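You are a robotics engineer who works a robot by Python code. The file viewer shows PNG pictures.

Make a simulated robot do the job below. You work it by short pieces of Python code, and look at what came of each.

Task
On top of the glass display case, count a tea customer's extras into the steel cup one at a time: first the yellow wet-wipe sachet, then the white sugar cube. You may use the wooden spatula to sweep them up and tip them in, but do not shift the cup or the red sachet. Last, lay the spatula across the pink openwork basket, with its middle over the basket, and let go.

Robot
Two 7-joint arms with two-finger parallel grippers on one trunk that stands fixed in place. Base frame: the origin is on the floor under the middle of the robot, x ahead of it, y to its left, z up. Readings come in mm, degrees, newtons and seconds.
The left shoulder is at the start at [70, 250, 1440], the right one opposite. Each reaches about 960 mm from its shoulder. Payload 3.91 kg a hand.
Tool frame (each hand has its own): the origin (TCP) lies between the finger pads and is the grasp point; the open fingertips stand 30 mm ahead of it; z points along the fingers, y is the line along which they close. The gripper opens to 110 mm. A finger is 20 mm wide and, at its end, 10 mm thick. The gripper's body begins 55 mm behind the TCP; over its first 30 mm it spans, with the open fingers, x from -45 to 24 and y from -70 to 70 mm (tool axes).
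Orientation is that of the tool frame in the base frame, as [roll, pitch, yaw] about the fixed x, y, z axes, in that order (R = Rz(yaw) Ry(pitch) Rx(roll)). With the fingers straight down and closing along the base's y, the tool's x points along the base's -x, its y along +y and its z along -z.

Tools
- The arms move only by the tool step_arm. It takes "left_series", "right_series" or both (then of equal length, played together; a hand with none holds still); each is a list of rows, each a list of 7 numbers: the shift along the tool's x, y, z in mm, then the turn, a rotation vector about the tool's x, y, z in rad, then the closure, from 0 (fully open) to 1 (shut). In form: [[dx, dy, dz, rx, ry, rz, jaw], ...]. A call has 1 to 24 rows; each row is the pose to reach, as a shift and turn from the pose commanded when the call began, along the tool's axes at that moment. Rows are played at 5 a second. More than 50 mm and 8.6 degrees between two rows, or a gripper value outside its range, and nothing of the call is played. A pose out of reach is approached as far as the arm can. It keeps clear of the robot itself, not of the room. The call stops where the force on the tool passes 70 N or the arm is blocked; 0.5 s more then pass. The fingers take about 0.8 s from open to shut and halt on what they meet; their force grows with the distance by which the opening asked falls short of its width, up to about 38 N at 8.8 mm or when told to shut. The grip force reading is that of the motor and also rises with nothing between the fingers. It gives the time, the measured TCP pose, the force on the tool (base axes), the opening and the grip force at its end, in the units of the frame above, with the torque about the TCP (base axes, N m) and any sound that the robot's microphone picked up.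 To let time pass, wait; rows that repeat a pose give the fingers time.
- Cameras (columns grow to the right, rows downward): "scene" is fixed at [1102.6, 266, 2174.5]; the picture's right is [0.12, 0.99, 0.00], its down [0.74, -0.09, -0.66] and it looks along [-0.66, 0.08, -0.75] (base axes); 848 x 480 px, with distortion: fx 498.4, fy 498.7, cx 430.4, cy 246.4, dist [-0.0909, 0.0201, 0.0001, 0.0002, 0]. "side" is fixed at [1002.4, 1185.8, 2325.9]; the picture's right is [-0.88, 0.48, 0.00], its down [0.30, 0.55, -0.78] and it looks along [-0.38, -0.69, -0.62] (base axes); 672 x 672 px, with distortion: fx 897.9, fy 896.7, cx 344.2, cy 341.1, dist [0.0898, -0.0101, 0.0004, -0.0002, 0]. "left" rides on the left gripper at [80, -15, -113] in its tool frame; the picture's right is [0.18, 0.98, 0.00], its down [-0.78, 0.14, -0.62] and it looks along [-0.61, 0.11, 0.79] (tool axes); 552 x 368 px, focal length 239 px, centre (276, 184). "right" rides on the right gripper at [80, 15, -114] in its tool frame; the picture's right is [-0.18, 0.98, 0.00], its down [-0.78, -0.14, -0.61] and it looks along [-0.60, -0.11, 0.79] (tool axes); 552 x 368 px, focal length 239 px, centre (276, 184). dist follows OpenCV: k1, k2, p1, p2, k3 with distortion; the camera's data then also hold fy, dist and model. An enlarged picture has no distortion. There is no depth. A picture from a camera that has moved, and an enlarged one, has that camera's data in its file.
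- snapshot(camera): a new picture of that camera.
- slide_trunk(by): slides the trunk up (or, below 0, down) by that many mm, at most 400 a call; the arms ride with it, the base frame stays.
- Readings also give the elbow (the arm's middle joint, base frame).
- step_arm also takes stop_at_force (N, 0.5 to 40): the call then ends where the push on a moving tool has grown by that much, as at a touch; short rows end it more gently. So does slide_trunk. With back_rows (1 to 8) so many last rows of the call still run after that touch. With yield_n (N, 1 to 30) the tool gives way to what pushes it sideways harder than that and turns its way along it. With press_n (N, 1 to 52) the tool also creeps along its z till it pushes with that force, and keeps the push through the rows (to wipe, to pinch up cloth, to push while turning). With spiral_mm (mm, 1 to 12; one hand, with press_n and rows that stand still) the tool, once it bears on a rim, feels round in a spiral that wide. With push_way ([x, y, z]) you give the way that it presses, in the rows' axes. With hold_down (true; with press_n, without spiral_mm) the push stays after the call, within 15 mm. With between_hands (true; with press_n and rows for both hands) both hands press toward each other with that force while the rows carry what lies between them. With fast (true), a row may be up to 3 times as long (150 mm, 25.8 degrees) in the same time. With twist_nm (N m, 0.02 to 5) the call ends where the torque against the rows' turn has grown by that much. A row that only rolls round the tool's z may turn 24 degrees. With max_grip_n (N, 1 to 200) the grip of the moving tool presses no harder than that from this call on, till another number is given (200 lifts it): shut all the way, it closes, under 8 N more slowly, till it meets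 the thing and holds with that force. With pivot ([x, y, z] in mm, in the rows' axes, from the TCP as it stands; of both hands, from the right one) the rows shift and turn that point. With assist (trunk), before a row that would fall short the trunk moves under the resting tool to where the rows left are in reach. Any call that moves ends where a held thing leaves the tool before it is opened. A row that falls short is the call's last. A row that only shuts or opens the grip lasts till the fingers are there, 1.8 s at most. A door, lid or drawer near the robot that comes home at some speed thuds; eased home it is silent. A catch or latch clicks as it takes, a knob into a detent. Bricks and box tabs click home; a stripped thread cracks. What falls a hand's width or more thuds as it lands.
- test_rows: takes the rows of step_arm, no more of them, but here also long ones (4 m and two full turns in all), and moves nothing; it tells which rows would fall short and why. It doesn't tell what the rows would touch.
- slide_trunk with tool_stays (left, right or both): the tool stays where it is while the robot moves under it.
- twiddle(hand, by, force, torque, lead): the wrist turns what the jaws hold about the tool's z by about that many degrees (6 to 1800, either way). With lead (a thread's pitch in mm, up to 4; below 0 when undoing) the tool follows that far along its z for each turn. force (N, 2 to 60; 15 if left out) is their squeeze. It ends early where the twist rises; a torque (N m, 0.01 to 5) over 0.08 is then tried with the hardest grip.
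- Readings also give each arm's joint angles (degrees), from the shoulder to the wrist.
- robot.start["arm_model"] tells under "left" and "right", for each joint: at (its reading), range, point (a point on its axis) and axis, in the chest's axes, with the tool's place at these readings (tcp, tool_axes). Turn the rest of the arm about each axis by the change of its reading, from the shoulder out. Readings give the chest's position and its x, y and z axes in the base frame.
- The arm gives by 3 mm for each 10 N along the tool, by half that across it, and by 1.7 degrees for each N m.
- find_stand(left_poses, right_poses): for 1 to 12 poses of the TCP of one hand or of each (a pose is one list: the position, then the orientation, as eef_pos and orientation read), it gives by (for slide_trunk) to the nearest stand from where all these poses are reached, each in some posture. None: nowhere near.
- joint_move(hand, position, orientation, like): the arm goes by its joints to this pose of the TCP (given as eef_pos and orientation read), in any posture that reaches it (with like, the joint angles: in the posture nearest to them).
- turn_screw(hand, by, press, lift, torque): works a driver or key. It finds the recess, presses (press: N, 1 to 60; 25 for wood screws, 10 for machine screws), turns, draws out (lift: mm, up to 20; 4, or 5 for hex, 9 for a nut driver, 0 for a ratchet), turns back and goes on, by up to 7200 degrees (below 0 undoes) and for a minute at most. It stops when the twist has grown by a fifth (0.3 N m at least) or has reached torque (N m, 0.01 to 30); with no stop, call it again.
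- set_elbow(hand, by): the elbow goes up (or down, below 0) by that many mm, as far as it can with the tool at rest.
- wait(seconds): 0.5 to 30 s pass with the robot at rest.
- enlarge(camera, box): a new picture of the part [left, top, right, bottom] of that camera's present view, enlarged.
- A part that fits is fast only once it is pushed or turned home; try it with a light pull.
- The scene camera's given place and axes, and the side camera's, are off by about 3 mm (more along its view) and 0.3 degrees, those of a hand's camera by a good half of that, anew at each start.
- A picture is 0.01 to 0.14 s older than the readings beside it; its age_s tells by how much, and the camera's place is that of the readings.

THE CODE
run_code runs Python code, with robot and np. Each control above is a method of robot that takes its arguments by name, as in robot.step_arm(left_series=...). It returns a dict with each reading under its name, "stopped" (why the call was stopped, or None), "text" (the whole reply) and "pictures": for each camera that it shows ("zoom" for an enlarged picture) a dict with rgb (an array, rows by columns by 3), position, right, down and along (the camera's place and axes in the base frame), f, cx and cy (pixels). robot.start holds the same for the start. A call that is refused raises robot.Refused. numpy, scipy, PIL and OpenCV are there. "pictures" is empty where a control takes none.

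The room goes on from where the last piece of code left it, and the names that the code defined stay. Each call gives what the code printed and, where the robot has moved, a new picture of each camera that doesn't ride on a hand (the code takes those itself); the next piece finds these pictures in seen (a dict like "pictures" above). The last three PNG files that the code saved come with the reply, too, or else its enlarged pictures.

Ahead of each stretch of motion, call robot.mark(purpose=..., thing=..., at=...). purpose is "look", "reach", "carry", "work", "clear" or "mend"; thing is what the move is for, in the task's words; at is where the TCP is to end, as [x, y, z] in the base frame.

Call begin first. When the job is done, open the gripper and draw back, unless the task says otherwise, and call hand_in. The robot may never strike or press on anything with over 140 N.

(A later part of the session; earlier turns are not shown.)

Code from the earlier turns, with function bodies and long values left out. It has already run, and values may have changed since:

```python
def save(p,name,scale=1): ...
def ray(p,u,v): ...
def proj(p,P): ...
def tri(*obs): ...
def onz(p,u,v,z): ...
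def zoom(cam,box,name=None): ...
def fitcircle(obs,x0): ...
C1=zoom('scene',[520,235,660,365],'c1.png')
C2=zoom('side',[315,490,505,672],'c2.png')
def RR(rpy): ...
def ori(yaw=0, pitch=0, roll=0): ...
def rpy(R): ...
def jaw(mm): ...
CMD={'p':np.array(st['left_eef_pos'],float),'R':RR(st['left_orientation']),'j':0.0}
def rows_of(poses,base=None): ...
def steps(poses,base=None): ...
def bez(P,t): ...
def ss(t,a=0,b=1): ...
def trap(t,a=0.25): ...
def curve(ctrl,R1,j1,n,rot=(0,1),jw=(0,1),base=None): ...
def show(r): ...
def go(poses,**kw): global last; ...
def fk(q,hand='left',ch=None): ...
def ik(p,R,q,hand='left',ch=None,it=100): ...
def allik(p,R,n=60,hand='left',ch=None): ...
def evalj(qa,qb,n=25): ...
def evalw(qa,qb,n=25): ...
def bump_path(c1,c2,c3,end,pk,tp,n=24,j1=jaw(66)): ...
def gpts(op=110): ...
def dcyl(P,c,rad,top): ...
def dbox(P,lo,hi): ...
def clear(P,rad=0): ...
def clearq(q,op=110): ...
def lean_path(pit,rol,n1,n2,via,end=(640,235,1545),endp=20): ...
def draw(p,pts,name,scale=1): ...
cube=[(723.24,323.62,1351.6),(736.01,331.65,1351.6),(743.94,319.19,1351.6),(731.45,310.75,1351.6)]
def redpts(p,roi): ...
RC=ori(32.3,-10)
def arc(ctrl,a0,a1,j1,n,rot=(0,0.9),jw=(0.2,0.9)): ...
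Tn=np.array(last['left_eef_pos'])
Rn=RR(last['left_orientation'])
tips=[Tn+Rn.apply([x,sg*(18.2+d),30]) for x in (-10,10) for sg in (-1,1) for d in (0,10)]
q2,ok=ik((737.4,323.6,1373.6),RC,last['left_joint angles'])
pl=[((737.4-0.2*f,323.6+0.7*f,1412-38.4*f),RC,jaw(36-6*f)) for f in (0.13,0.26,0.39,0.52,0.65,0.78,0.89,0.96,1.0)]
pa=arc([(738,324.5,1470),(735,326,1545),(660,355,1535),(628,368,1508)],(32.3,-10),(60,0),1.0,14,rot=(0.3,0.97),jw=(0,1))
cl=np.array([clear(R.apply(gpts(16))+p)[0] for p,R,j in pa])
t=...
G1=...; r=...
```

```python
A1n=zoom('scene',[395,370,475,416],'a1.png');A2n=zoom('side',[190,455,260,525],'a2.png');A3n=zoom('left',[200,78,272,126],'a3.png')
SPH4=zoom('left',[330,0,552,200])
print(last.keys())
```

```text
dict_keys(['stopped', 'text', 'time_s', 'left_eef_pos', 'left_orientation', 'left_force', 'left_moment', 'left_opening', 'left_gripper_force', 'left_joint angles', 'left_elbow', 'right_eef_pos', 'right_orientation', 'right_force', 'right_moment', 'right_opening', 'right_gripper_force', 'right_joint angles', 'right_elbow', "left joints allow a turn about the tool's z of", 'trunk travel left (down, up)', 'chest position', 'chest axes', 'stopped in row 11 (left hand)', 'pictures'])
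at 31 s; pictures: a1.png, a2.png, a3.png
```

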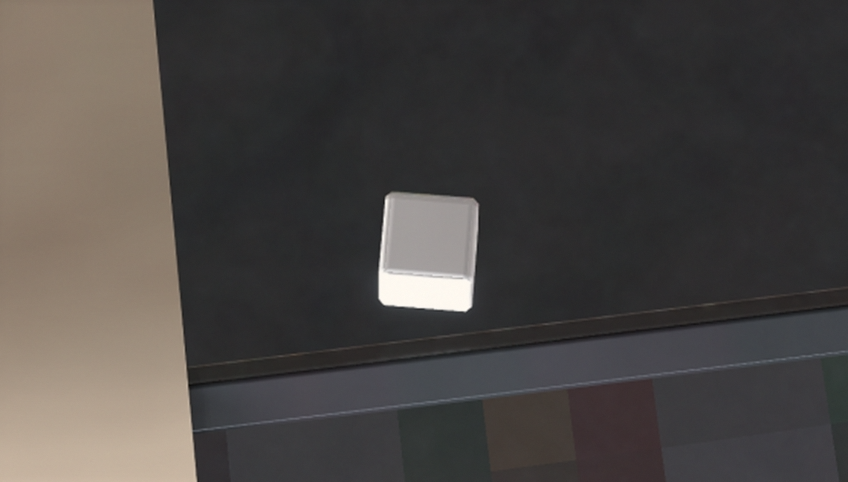

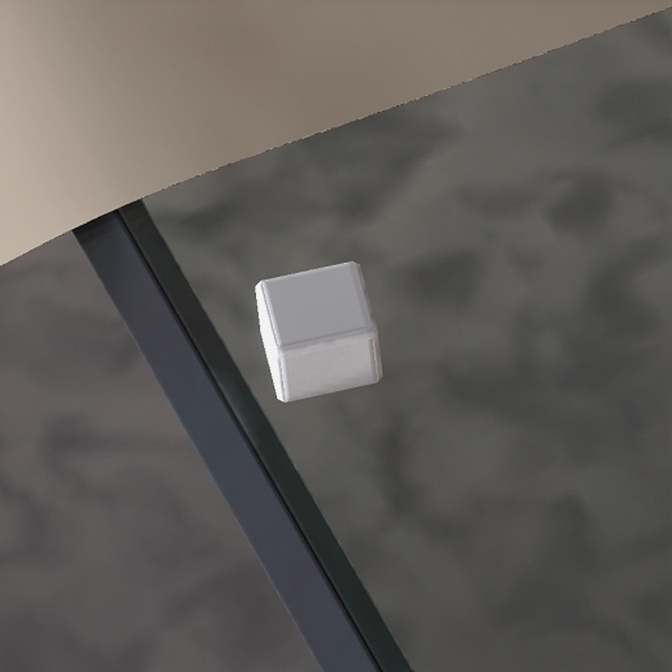

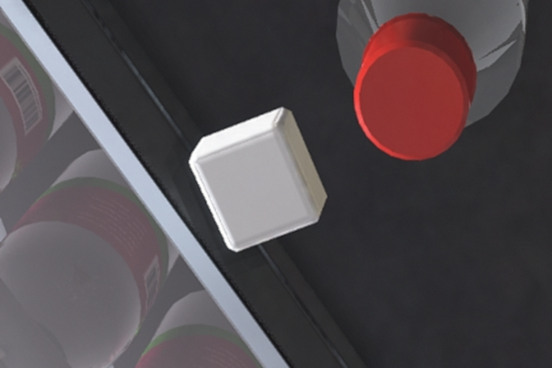

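```python
np.set_printoptions(precision=2,suppress=True,linewidth=150)
cs=[]
for a,b,c in [((386,192),(357,261),(276,123)),((478,198),(375,329),(316,220)),((474,278),(278,349),(232,253)),((380,272),(256,283),(189,160))]:
    P,e=tri((A1n,*a),(A2n,*b),(A3n,*c));P2,e2=tri((A1n,*a),(A2n,*b));print(P,e,P2,onz(A3n,*c,1352));cs.append(P)
cs=np.array(cs);print(cs.mean(0))
for i in range(4):
    d=cs[(i+1)%4]-cs[i];print(np.linalg.norm(d),np.degrees(np.arctan2(d[1],d[0])))
print(tri((A1n,471,312),(A2n,281,403)),tri((A1n,380,305),(A3n,200,138)))
save(SPH4,'sp.png',2)
```

```text
[ 718.4   317.77 1352.86] [2.2, 1.1, 1.3] [ 717.2   316.32 1350.46] [ 719.35  319.03 1352.  ]
[ 721.72  332.81 1353.86] [1.8, 1.0, 1.0] [ 720.8   331.74 1351.99] [ 722.79  334.01 1352.  ]
[ 735.98  330.01 1354.23] [1.6, 1.0, 0.9] [ 735.29  329.03 1352.64] [ 737.06  331.25 1352.  ]
[ 733.08  314.99 1353.3 ] [2.4, 1.5, 1.4] [ 732.13  313.51 1351.12] [ 733.94  316.45 1352.  ]
[ 727.3   323.89 1353.56]
15.435086153194895 77.52998969704241
14.536754152776595 -11.090499381706856
15.333643235888555 -100.94035861415728
14.94974162898121 169.2652567964388
(array([ 735.79,  328.61, 1340.49]), [1.0, 1.0]) (array([ 732.86,  314.29, 1343.88]), [1.3, 1.3])
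at 31 s; pictures: sp.png
```

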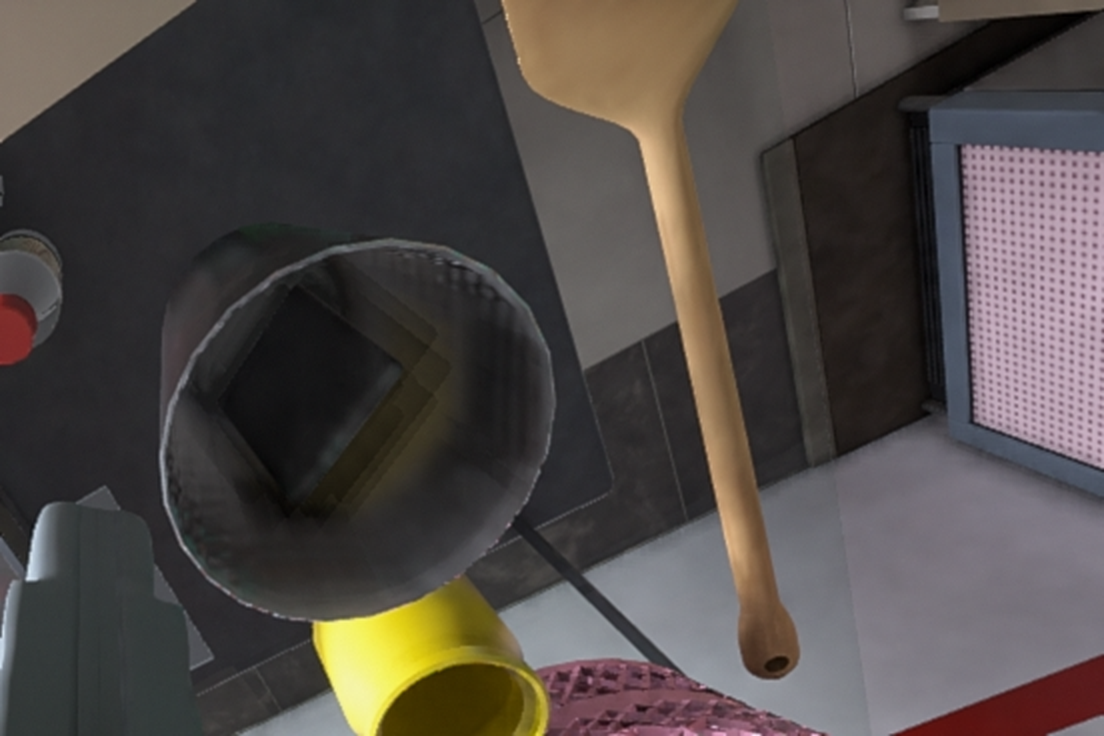

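```python
np.set_printoptions(precision=1,suppress=True,linewidth=150)
def gpts(op=110):
    P=[]
    for s in (-1,1):
        for x in (-10,10):
            for z in (30,10,-20,-55):
                P.append((x,s*op/2,z));P.append((x,s*(op/2+(10 if z>5 else 15)),z))
    for x in (-24,0,24):
        for y in (-70,-50,-35,0,35,50,70):
            for z in (-55,-70,-85,-100,-120): P.append((x,y,z))
    for y in (-20,0,20):
        for z in (-55,-85,-110): P.append((-50,y,z))
    for a in (-14,0,22):
        for b in (-16,0,16):
            for c in (-25,12): P.append((80+a,-15+b,-113+c))
    return np.array(P,float)
print(CMD['p'],CMD['R'].as_euler('xyz',degrees=True))
for yaw in (-11,-8,-5):
    RC=ori(yaw,-5);Pg=np.array([727.3,323.8,0])-25*RC.apply([0,0,1]);Pg[2]=1372.8
    pa=curve([(725,326,1522),(Pg[0]+2,Pg[1],1480),(Pg[0],Pg[1],1398)],RC,jaw(34),12,rot=(0,0.8),jw=(0,0.6))
    print(yaw,Pg,steps(pa).max(0),np.array([clear(R.apply(gpts(34))+p)[0] for p,R,j in pa+[(Pg,RC,0)]]))
    print(robot.test_rows(left_series=rows_of(pa+[(Pg,RC,0.7)]))['text'][:200])
    q2,ok=ik(Pg,RC,last['left_joint angles']);print(q2,ok,fk(q2)[2][3],clearq(q2,36))
```

```text
[ 682.8  345.  1522.1] [ 179.8   -4.4 -131.6]
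-11 [ 729.4  323.4 1372.8] [16.9  8.2] [31.5 32.1 30.2 30.6 35.4 42.1 47.4 51.5 51.6 48.2 47.7 45.6 20.5]
every row is in reach
[ 104.5   33.8  -99.1   58.9  -78.   100.3 -166.2] True [ 403.1  455.9 1523.6] [ 20.5 104.   91.1 215.9  62.9   3. ]
-8 [ 729.5  323.5 1372.8] [16.9  7.8] [31.5 32.1 30.1 30.4 35.  41.4 46.4 50.2 49.9 46.3 45.8 45.7 20.8]
every row is in reach
[ 104.5   33.8  -99.2   58.8  -77.7  100.2 -163.3] True [ 402.9  456.1 1523.7] [ 20.8 103.8  91.  217.7  63.1   3. ]
-5 [ 729.5  323.6 1372.8] [16.9  7.4] [31.5 32.1 30.1 30.2 34.5 40.7 45.4 49.  48.2 44.5 43.9 43.8 21.4]
every row is in reach
[ 104.6   33.9  -99.3   58.8  -77.4  100.1 -160.4] True [ 402.8  456.3 1523.9] [ 21.4 103.6  90.8 218.8  63.4   3. ]
at 31 s; pictures: scene, side
```

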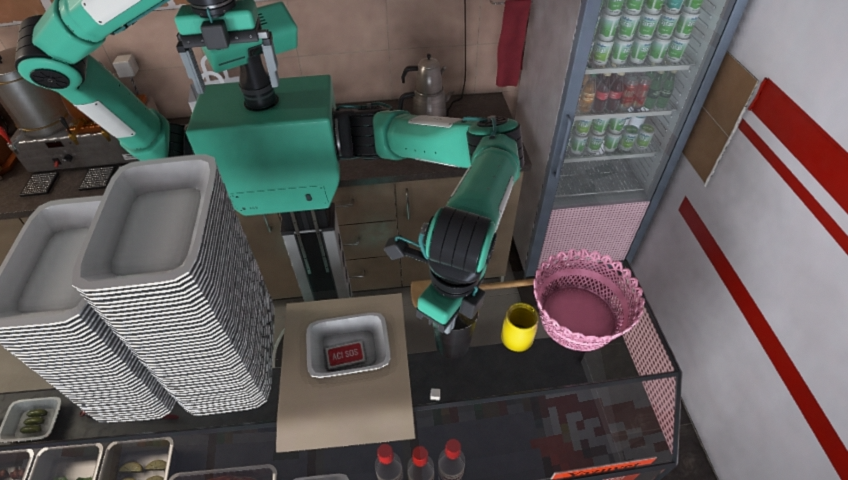

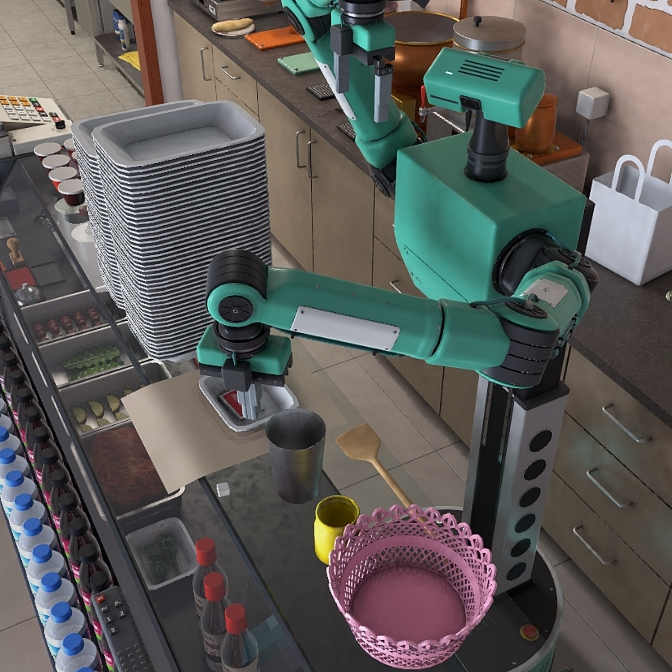

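```python
RC=ori(-10,-5);Pg=np.array([727.3,323.8,0])-25*RC.apply([0,0,1]);Pg[2]=1372.8
pa=curve([(725,326,1522),(Pg[0]+2,Pg[1],1480),(Pg[0],Pg[1],1396)],RC,jaw(34),12,rot=(0,0.85),jw=(0,0.6))
robot.mark(purpose='mend',thing='white sugar cube',at=[float(x) for x in Pg])
r=go(pa)
G1=zoom('left',[225,105,335,178])
Tn=np.array(last['left_eef_pos']);Rn=RR(last['left_orientation'])
tips=[Tn+Rn.apply([x,sg*(last['left_opening']/2+d),30]) for x in (-10,10) for sg in (-1,1) for d in (0,10)]
a=draw(G1,tips+[(c[0],c[1],1352.5) for c in cs]+[(c[0],c[1],1340.5) for c in cs],'g1.png',2)
F2=zoom('side',[170,380,340,530],'f2.png')
```

```text
time_s: 33.8
left_eef_pos: [728.1, 325.4, 1398.9]
left_orientation: [179.9, -4.5, 170.0]
left_force: [-0.1, 0.5, 0.0]
left_moment: [0.01, 0.01, -0.01]
left_opening: 33.6
left_gripper_force: 0.1
left_joint angles: [106.7, 34.3, -98.6, 59.8, -77.5, 101.9, -164.5]
left_elbow: [397.1, 459.4, 1538.6]
right_eef_pos: [345.3, 48.0, 1778.3]
right_orientation: [-179.9, -0.1, -179.9]
right_force: [-0.1, 0.3, -0.4]
right_moment: [0.0, -0.01, 0.0]
right_opening: 110.2
right_gripper_force: 0.0
right_joint angles: [152.8, 5.9, -89.5, 67.9, -30.4, 114.9, -103.3]
right_elbow: [255.0, -271.2, 1795.9]
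left joints allow a turn about the tool's z of: [0.0, -340.0]
trunk travel left (down, up): [-876.0, 64.0]
chest position: [4.6, 2.6, 1441.8]
chest axes: [[1.0, 0.0, -0.0038], [0.0, 1.0, -0.0014], [0.0038, 0.0014, 1.0]]
at 34 s; pictures: scene, side, g1.png, f2.png
```

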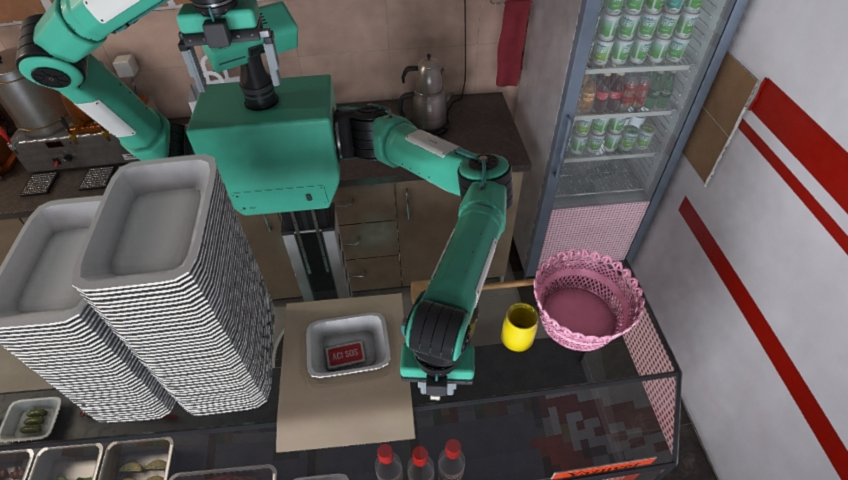

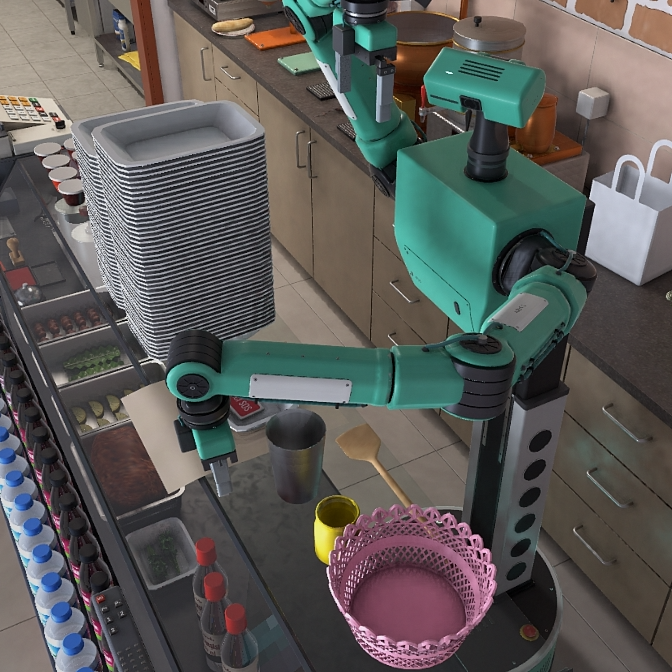

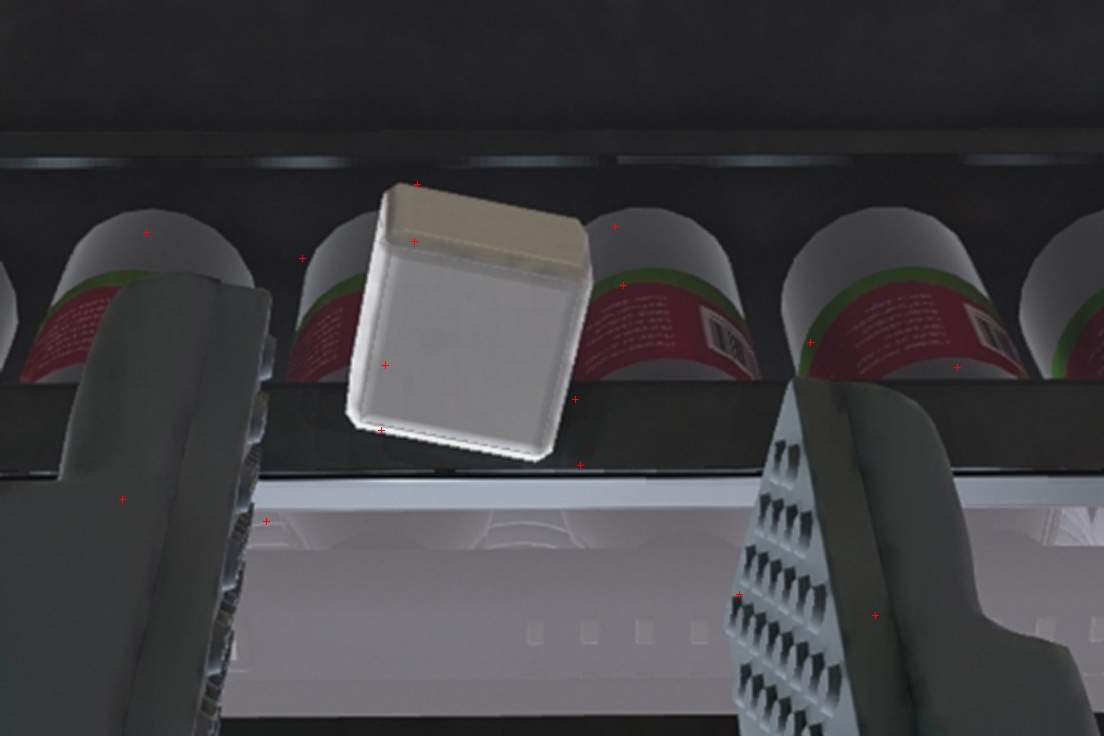

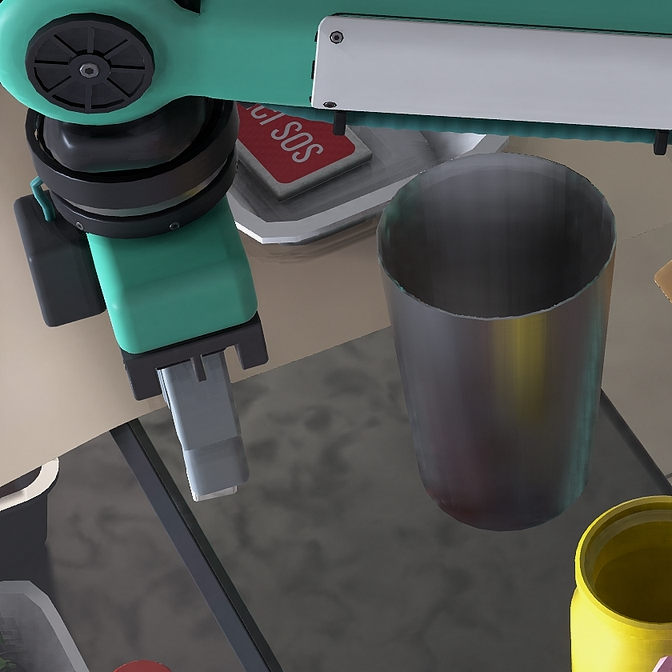

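```python
CMD.update(p=np.array(last['left_eef_pos']),R=ori(-10,-4.7))
RC=CMD['R'];p0=CMD['p'].copy();Pg=np.array([727.7,322.8,1372.6])
robot.mark(purpose='mend',thing='white sugar cube',at=[float(x) for x in Pg])
pl=[(np.r_[p0[:2]+(Pg[:2]-p0[:2])*min(1,f*2),p0[2]+(Pg[2]-p0[2])*f],RC,jaw(34-4*f)) for f in (0.18,0.37,0.56,0.74,0.88,0.96,1.0)]
r=go(pl,stop_at_force=3)
r=go([(CMD['p'].copy(),RC,1.0)],max_grip_n=18)
G1=zoom('left',[225,110,335,183],'g1.png');F1=zoom('scene',[400,372,475,415],'f1.png');F2=zoom('side',[190,450,260,520],'f2.png')
```

```text
time_s: 35.5
left_eef_pos: [729.8, 323.1, 1370.9]
left_orientation: [-179.9, -4.6, 170.1]
left_force: [-0.4, 0.4, 0.7]
left_moment: [0.01, 0.0, -0.04]
left_opening: 30.6
left_gripper_force: 0.0
left_joint angles: [104.7, 34.8, -98.7, 61.2, -78.1, 99.8, -163.9]
left_elbow: [400.8, 463.1, 1525.3]
right_eef_pos: [345.4, 47.7, 1778.3]
right_orientation: [-179.9, -0.1, -179.9]
right_force: [-0.1, 0.1, 0.0]
right_moment: [0.02, -0.02, -0.02]
right_opening: 110.2
right_gripper_force: 0.1
right_joint angles: [152.8, 5.9, -89.5, 67.9, -30.4, 114.9, -103.3]
right_elbow: [255.0, -271.2, 1795.9]
left joints allow a turn about the tool's z of: [0.0, -340.0]
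trunk travel left (down, up): [-876.0, 64.0]
chest position: [4.6, 2.3, 1441.8]
chest axes: [[1.0, 0.0, -0.0038], [0.0, 1.0, -0.0012], [0.0038, 0.0012, 1.0]]
time_s: 36.8
left_eef_pos: [729.6, 322.8, 1371.1]
left_orientation: [-180.0, -4.6, 170.1]
left_force: [-0.5, 1.0, 0.6]
left_mean force: [0.12, 0.13, 0.27]
left_moment: [0.04, 0.02, 0.0]
left_opening: 15.0
left_gripper_force: 18.1
left_joint angles: [104.7, 34.8, -98.7, 61.3, -78.2, 99.8, -163.7]
left_elbow: [398.8, 460.7, 1525.5]
right_eef_pos: [345.3, 47.8, 1778.3]
right_orientation: [-179.9, -0.1, -179.9]
right_force: [0.6, -0.5, -0.3]
right_mean force: [0.02, 0.36, -0.01]
right_moment: [0.0, 0.0, -0.02]
right_opening: 110.2
right_gripper_force: 0.1
right_joint angles: [152.8, 5.9, -89.5, 67.9, -30.4, 114.9, -103.3]
right_elbow: [255.0, -271.2, 1795.9]
left joints allow a turn about the tool's z of: [0.0, -340.0]
trunk travel left (down, up): [-876.0, 64.0]
chest position: [4.5, 2.3, 1441.8]
chest axes: [[1.0, 0.0, -0.0038], [0.0, 1.0, -0.0012], [0.0038, 0.0012, 1.0]]
at 37 s; pictures: scene, side, g1.png, f1.png, f2.png
```

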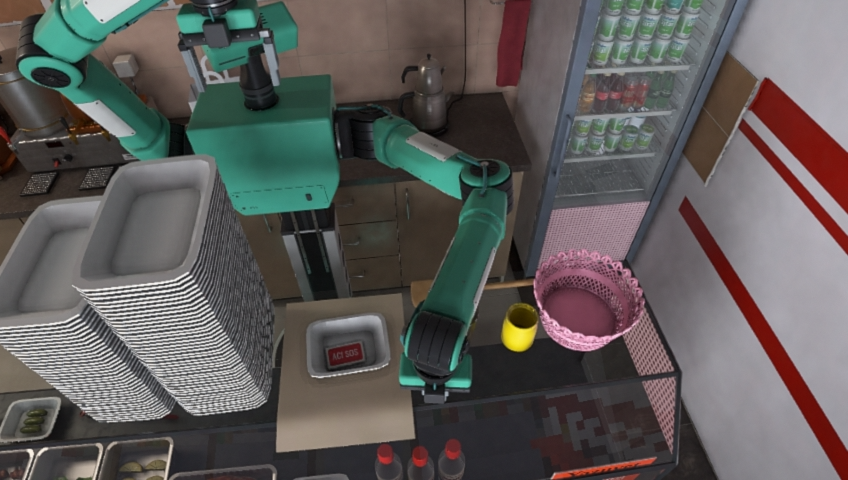

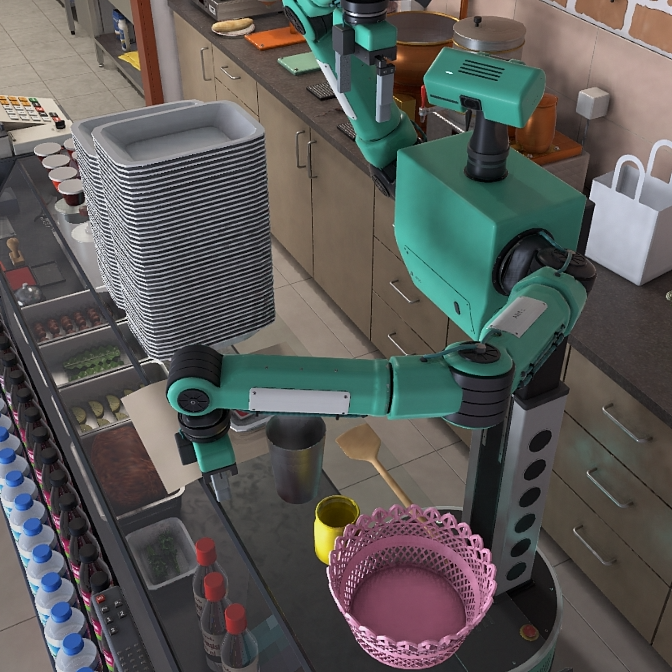

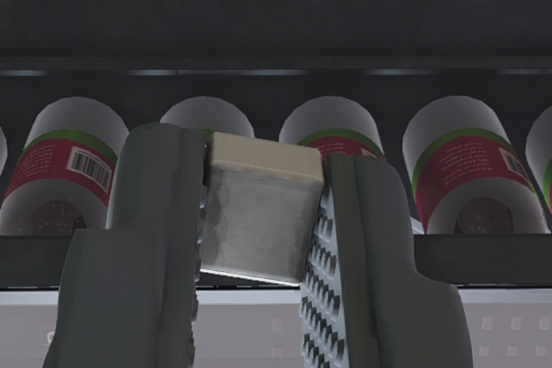

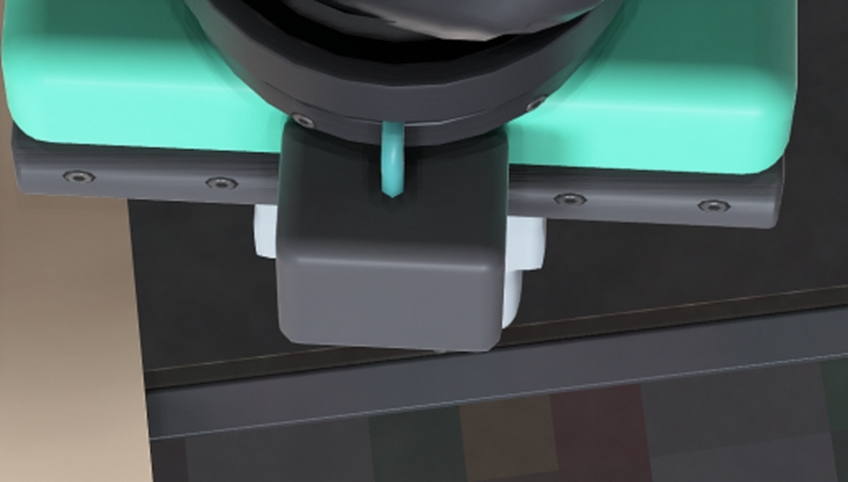

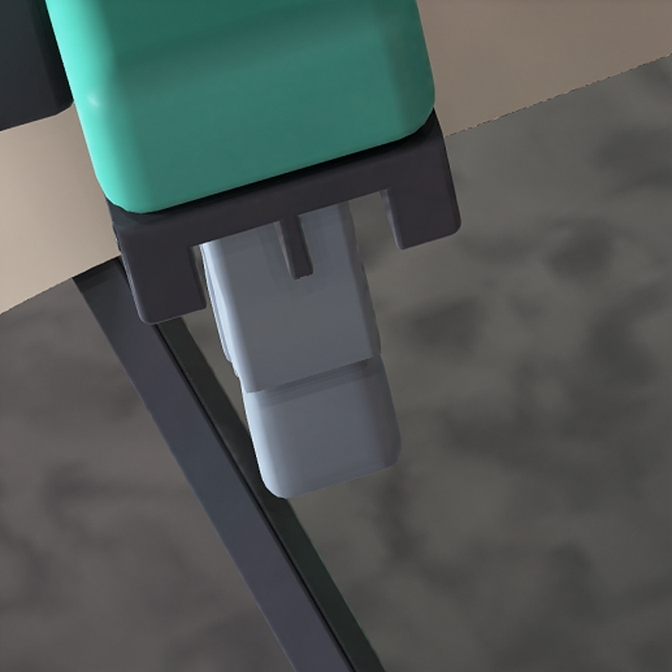

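```python
robot.mark(purpose='carry',thing='white sugar cube',at=[628,368,1452])
p0=CMD['p'].copy()
r=go([(p0+[0,0,dz],RC,1.0) for dz in (2,6,12,19,26,32)])
G1b=zoom('left',[225,110,335,183],'g1.png')
```

```text
time_s: 38.4
left_eef_pos: [727.8, 321.9, 1404.2]
left_orientation: [-180.0, -4.5, 170.1]
left_force: [0.5, -0.6, 0.0]
left_moment: [0.02, 0.02, 0.03]
left_opening: 15.0
left_gripper_force: 18.4
left_joint angles: [106.9, 34.1, -97.8, 59.8, -77.7, 102.6, -164.2]
left_elbow: [397.8, 458.3, 1539.1]
right_eef_pos: [345.3, 47.6, 1778.4]
right_orientation: [-179.9, -0.1, -179.9]
right_force: [-0.2, 0.4, -0.8]
right_moment: [0.02, -0.02, 0.02]
right_opening: 110.2
right_gripper_force: 0.0
right_joint angles: [152.8, 5.9, -89.5, 67.9, -30.4, 114.9, -103.3]
right_elbow: [255.0, -271.2, 1795.9]
left joints allow a turn about the tool's z of: [0.0, -340.0]
trunk travel left (down, up): [-876.0, 64.0]
chest position: [4.5, 2.2, 1441.8]
chest axes: [[1.0, 0.0, -0.0037], [0.0, 1.0, -0.0011], [0.0037, 0.0011, 1.0]]
at 38 s; pictures: scene, side, g1.png
```

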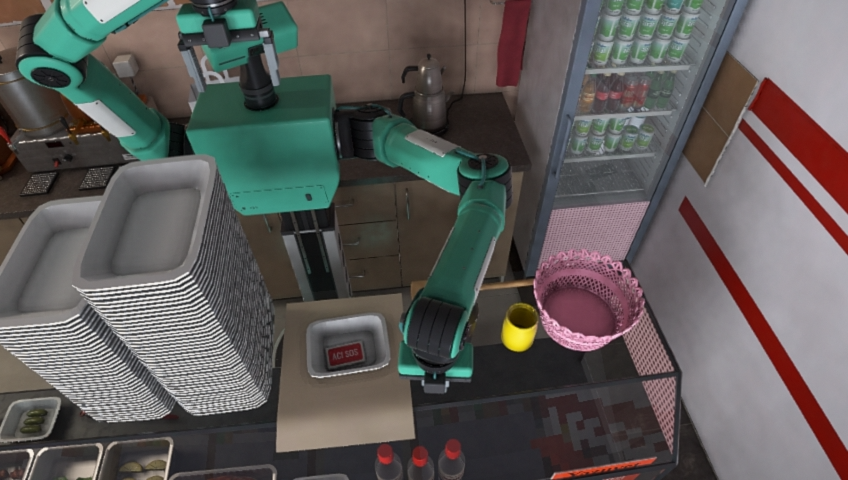

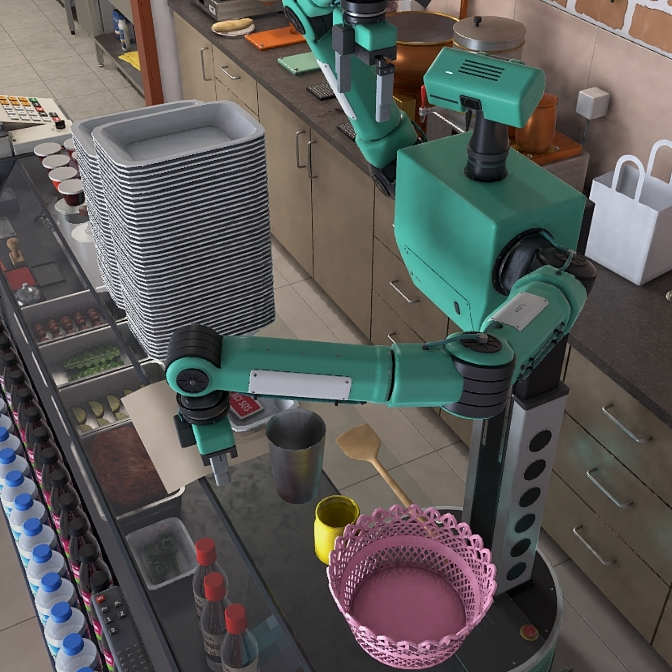

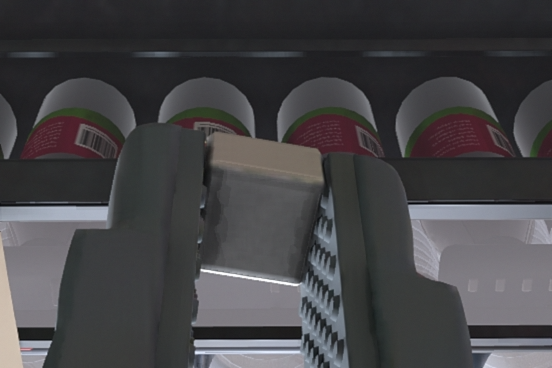

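```python
for uv in [(402,372),(292,510)]:
    print([ (z,onz(SPH4,uv[0]/2,uv[1]/2,z)[:2],round(float(np.hypot(*(onz(SPH4,uv[0]/2,uv[1]/2,z)[:2]-[629,369]))),1)) for z in (1385,1400,1415)])
pa=arc([(728,323,1490),(718,328,1545),(650,358,1532),(628.3,368.3,1506)],(-10,-4.7),(35,0),1.0,15,rot=(0.15,0.97),jw=(0,1))
cl=np.array([clear(R.apply(gpts(16))+p)[0] for p,R,j in pa]);print(steps(pa).max(0),cl)
t=robot.test_rows(left_series=rows_of(pa+[((628,368,1450),ori(35,0),1.0)]))['text'];print(t)
if t.startswith('every') and cl.min()>14:
    r=go(pa)
    H5=robot.snapshot(camera='left')['pictures']['left']
    G1=zoom('left',[170,50,390,197],'g1.png');F2=zoom('side',[220,340,380,500],'f2.png')
```

```text
[(1385, array([603.3, 389.7]), 33.0), (1400, array([606. , 383.5]), 27.2), (1415, array([608.6, 377.3]), 22.0)]
[(1385, array([647.6, 412. ]), 46.9), (1400, array([647.7, 404.5]), 40.1), (1415, array([647.7, 396.9]), 33.6)]
[18.2  4.6] [45.1 46.3 50.  50.2 47.2 42.4 35.6 31.8 32.3 35.2 33.4 28.2 22.3 17.7 16. ]
every row is in reach
time_s: 41.9
left_eef_pos: [629.3, 368.1, 1504.1]
left_orientation: [-180.0, 0.3, -145.3]
left_force: [-0.8, -0.3, 0.3]
left_moment: [-0.05, -0.05, -0.02]
left_opening: 15.0
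left_gripper_force: 18.1
left_joint angles: [122.7, 47.8, -102.7, 79.0, -71.2, 105.5, -113.9]
left_elbow: [311.1, 533.2, 1591.7]
right_eef_pos: [345.0, 48.2, 1777.8]
right_orientation: [-179.9, -0.1, -179.9]
right_force: [0.0, 0.7, 0.0]
right_moment: [-0.02, 0.03, -0.02]
right_opening: 110.2
right_gripper_force: 0.0
right_joint angles: [152.7, 6.0, -89.5, 67.8, -30.4, 115.0, -103.4]
right_elbow: [254.6, -269.7, 1798.1]
left joints allow a turn about the tool's z of: [60.0, -290.0]
trunk travel left (down, up): [-876.0, 64.0]
chest position: [4.2, 2.5, 1441.5]
chest axes: [[1.0, 0.0, -0.0035], [0.0, 1.0, -0.0013], [0.0035, 0.0013, 1.0]]
at 42 s; pictures: scene, side, g1.png, f2.png
```

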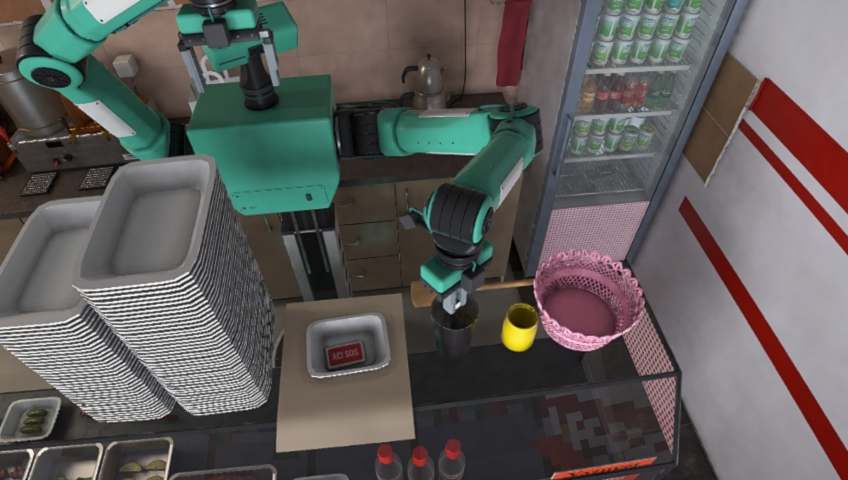

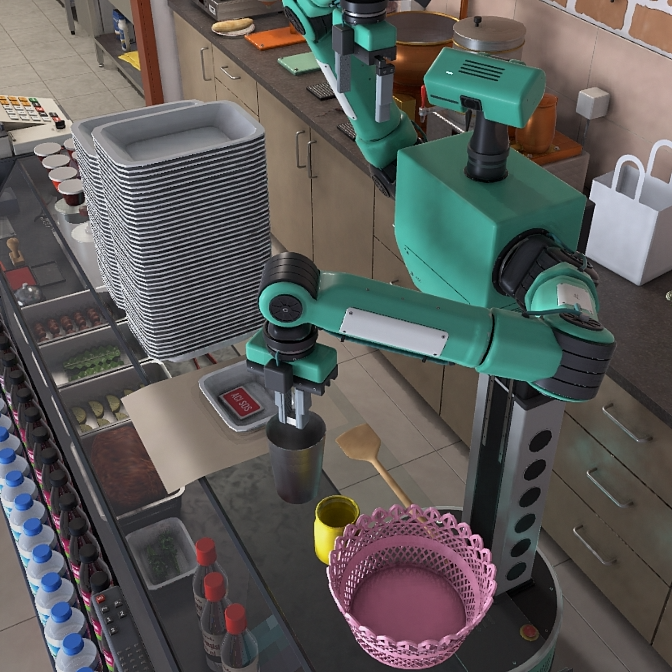

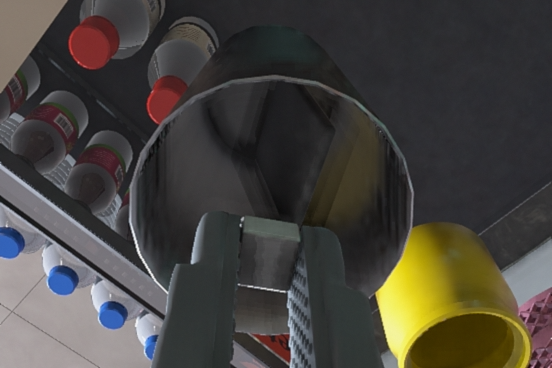

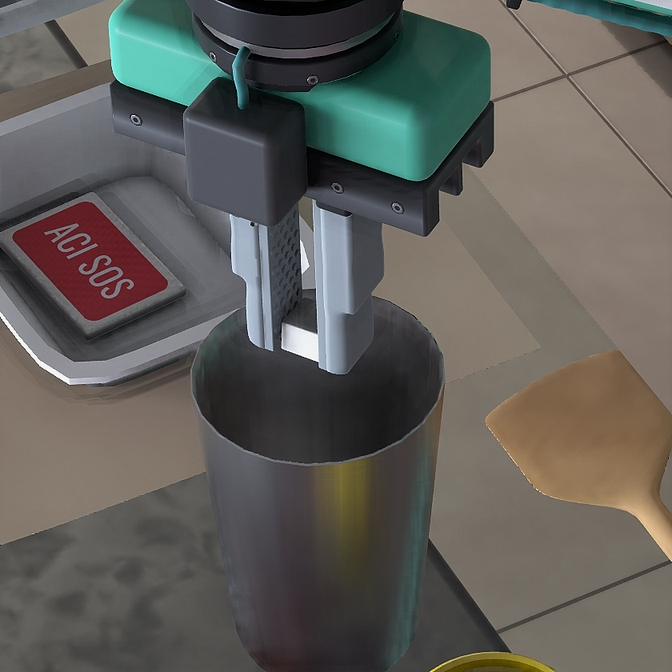

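```python
R35=CMD['R'];p0=CMD['p'].copy()
robot.mark(purpose='carry',thing='white sugar cube',at=[628,368,1451])
r=go([(p0+[-0.5*f,0,-53*f],R35,1.0) for f in (0.1,0.3,0.55,0.78,0.93,1.0)])
if r['stopped'] is None:
    robot.mark(purpose='clear',thing='white sugar cube',at=[628,368,1505])
    r=go([(CMD['p'].copy(),R35,jaw(25))])
    G1=zoom('left',[170,70,390,217],'g1.png')
# scallop angles of the basket
tops=[(C2,p) for p in [(42,295),(52,240),(75,188),(115,143),(165,106),(225,83),(287,70),(350,70),(412,81),(472,101),(528,135),(577,177),(617,230),(638,285),(641,345),(325,548),(245,530),(400,546),(180,500)]]+[(C1,p) for p in [(270,77),(315,60),(355,53),(398,53),(440,60),(485,76),(525,97),(560,125),(593,162),(614,200),(623,240),(375,360),(425,373),(320,340),(480,373)]]
an=[np.degrees(np.arctan2(*(onz(p,*uv,1433)[:2]-[600.5,625.6])[::-1])) for p,uv in tops];print(np.array(an))
```

```text
time_s: 43.3
left_eef_pos: [628.2, 367.8, 1452.5]
left_orientation: [-180.0, 0.3, -145.3]
left_force: [0.5, 0.5, -0.7]
left_moment: [-0.02, 0.02, 0.01]
left_opening: 15.0
left_gripper_force: 18.1
left_joint angles: [119.6, 50.4, -104.5, 84.1, -72.8, 100.3, -112.4]
left_elbow: [303.4, 546.8, 1570.6]
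right_eef_pos: [344.6, 48.7, 1777.8]
right_orientation: [-179.9, -0.1, -179.9]
right_force: [0.1, 0.5, -0.4]
right_moment: [0.0, -0.02, 0.01]
right_opening: 110.2
right_gripper_force: 0.0
right_joint angles: [152.7, 6.0, -89.5, 68.1, -30.4, 114.8, -103.3]
right_elbow: [251.4, -269.8, 1801.2]
left joints allow a turn about the tool's z of: [60.0, -290.0]
trunk travel left (down, up): [-876.0, 64.0]
chest position: [4.3, 2.5, 1442.4]
chest axes: [[1.0, 0.0, -0.0034], [0.0, 1.0, -0.0016], [0.0034, 0.0016, 1.0]]
time_s: 43.9
left_eef_pos: [628.6, 367.3, 1452.3]
left_orientation: [-179.9, 0.2, -145.3]
left_force: [-0.4, 0.5, 0.3]
left_mean force: [0.13, 0.1, -0.03]
left_moment: [0.03, -0.01, -0.03]
left_opening: 25.2
left_gripper_force: 0.1
left_joint angles: [119.5, 50.3, -104.4, 84.0, -72.7, 100.3, -112.4]
left_elbow: [307.3, 547.0, 1570.7]
right_eef_pos: [344.7, 48.5, 1777.9]
right_orientation: [-179.9, -0.1, -179.9]
right_force: [-0.3, 0.8, -0.1]
right_mean force: [0.2, -0.21, 0.11]
right_moment: [0.0, 0.02, 0.0]
right_opening: 110.2
right_gripper_force: 0.0
right_joint angles: [152.7, 6.0, -89.5, 68.1, -30.4, 114.9, -103.4]
right_elbow: [251.4, -269.8, 1801.2]
left joints allow a turn about the tool's z of: [60.0, -290.0]
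trunk travel left (down, up): [-876.0, 64.0]
chest position: [4.3, 2.3, 1442.4]
chest axes: [[1.0, 0.0, -0.0034], [0.0, 1.0, -0.0015], [0.0034, 0.0015, 1.0]]
[ -27.7  -40.8  -54.3  -68.3  -82.5  -96.5 -110.2 -123.6 -136.9 -150.4 -164.7 -179.   166.   152.4  138.3   54.5   39.6   68.1   26.3 -151.4 -167.6
  179.4  166.2  153.7  139.8  126.8  113.4   98.2   84.2   70.1  -30.1  -16.7  -45.2   -1.7]
at 44 s; pictures: scene, side, g1.png
```

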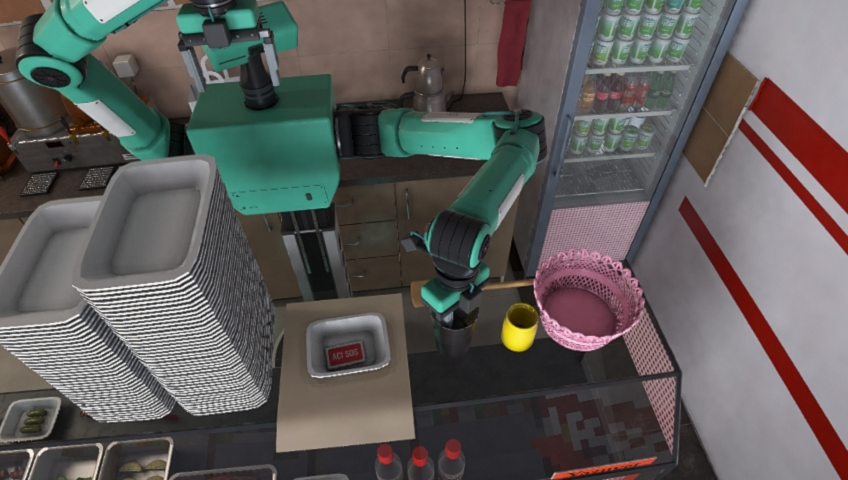

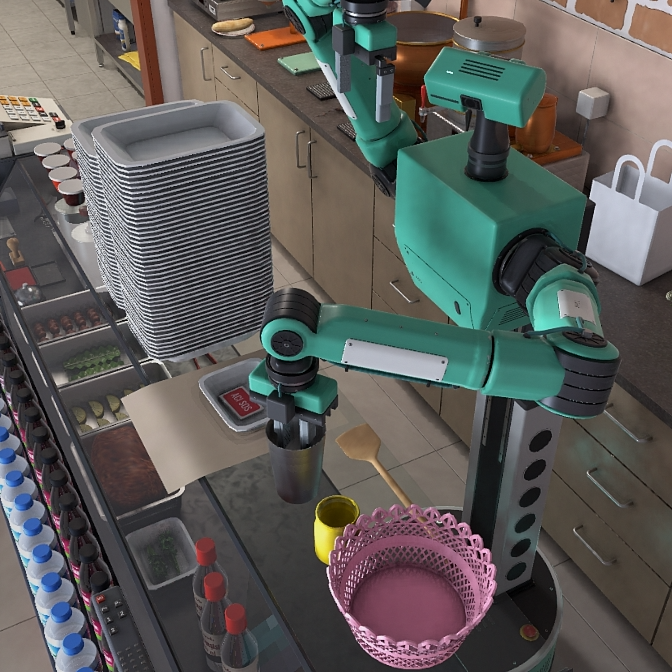

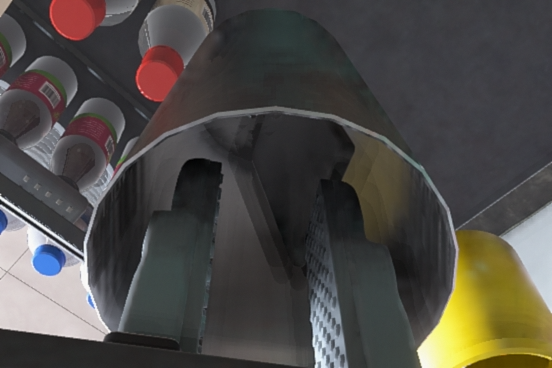

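```python
p0=CMD['p'].copy()
pa=arc([(p0[0],p0[1],1510),(p0[0],p0[1],1540),(612,392,1532),(592,412,1524)],(35,0),(64,0),jaw(34),10,rot=(0.3,1.0),jw=(0.6,1))
def incup(P):
    rr=np.hypot(P[:,0]-628.5,P[:,1]-368.4);m=P[:,2]<1470
    return (40-rr[m]).min() if m.any() else 99
print(steps(pa).max(0),[round(float(incup(R.apply(gpts(110*(1-j)))+p)),1) for p,R,j in pa]);print(np.array([p for p,R,j in pa]))
t=robot.test_rows(left_series=rows_of(pa))['text'];print(t)
if t.startswith('every') and min(incup(R.apply(gpts(110*(1-j)))+p) for p,R,j in pa)>8:
    robot.mark(purpose='reach',thing='wooden spatula',at=[503,447,1373])
    r=go(pa)
    H6=robot.snapshot(camera='left')['pictures']['left'];save(H6,'h6.png',2)
    u,v=proj(H6,(630,365,1410));print(u,v)
    G1=zoom('left',[max(0,int(u-90)),max(0,int(v-60)),max(0,int(u-90))+180,max(0,int(v-60))+120])
    im=np.asarray(G1['rgb']).astype(float);save(255*(im/255)**0.55,'g1.png',2)
```

```text
[16.2  5.2] [14.8, 14.8, 14.6, 13.6, 99.0, 99.0, 99.0, 99.0, 99.0, 99.0]
[[ 627.8  368.3 1456.2]
 [ 627.8  368.3 1465.9]
 [ 627.6  368.5 1481.3]
 [ 627.   369.4 1497.4]
 [ 625.2  372.  1513.3]
 [ 619.9  379.2 1526.4]
 [ 610.4  391.4 1529.9]
 [ 600.6  402.9 1527.4]
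 [ 594.2  409.8 1524.9]
 [ 592.   412.  1524. ]]
every row is in reach
time_s: 47.0
left_eef_pos: [594.0, 411.4, 1519.5]
left_orientation: [-179.8, -0.1, -116.1]
left_force: [-0.2, 0.5, -0.1]
left_moment: [0.0, 0.03, -0.02]
left_opening: 34.2
left_gripper_force: 0.0
left_joint angles: [127.4, 53.9, -104.9, 82.6, -70.4, 108.0, -87.1]
left_elbow: [273.8, 563.6, 1592.1]
right_eef_pos: [344.6, 48.7, 1777.8]
right_orientation: [-179.9, -0.1, -179.9]
right_force: [-1.1, -0.3, 0.0]
right_moment: [0.0, 0.02, -0.02]
right_opening: 110.2
right_gripper_force: 0.1
right_joint angles: [152.6, 6.1, -89.5, 68.2, -30.4, 114.8, -103.4]
right_elbow: [252.1, -274.4, 1795.8]
left joints allow a turn about the tool's z of: [80.0, -270.0]
trunk travel left (down, up): [-876.0, 64.0]
chest position: [4.0, 2.6, 1442.8]
chest axes: [[1.0, 0.0, -0.0032], [0.0, 1.0, -0.0017], [0.0032, 0.0017, 1.0]]
221.26027084324673 65.28703823549259
at 47 s; pictures: scene, side, h6.png, g1.png
```

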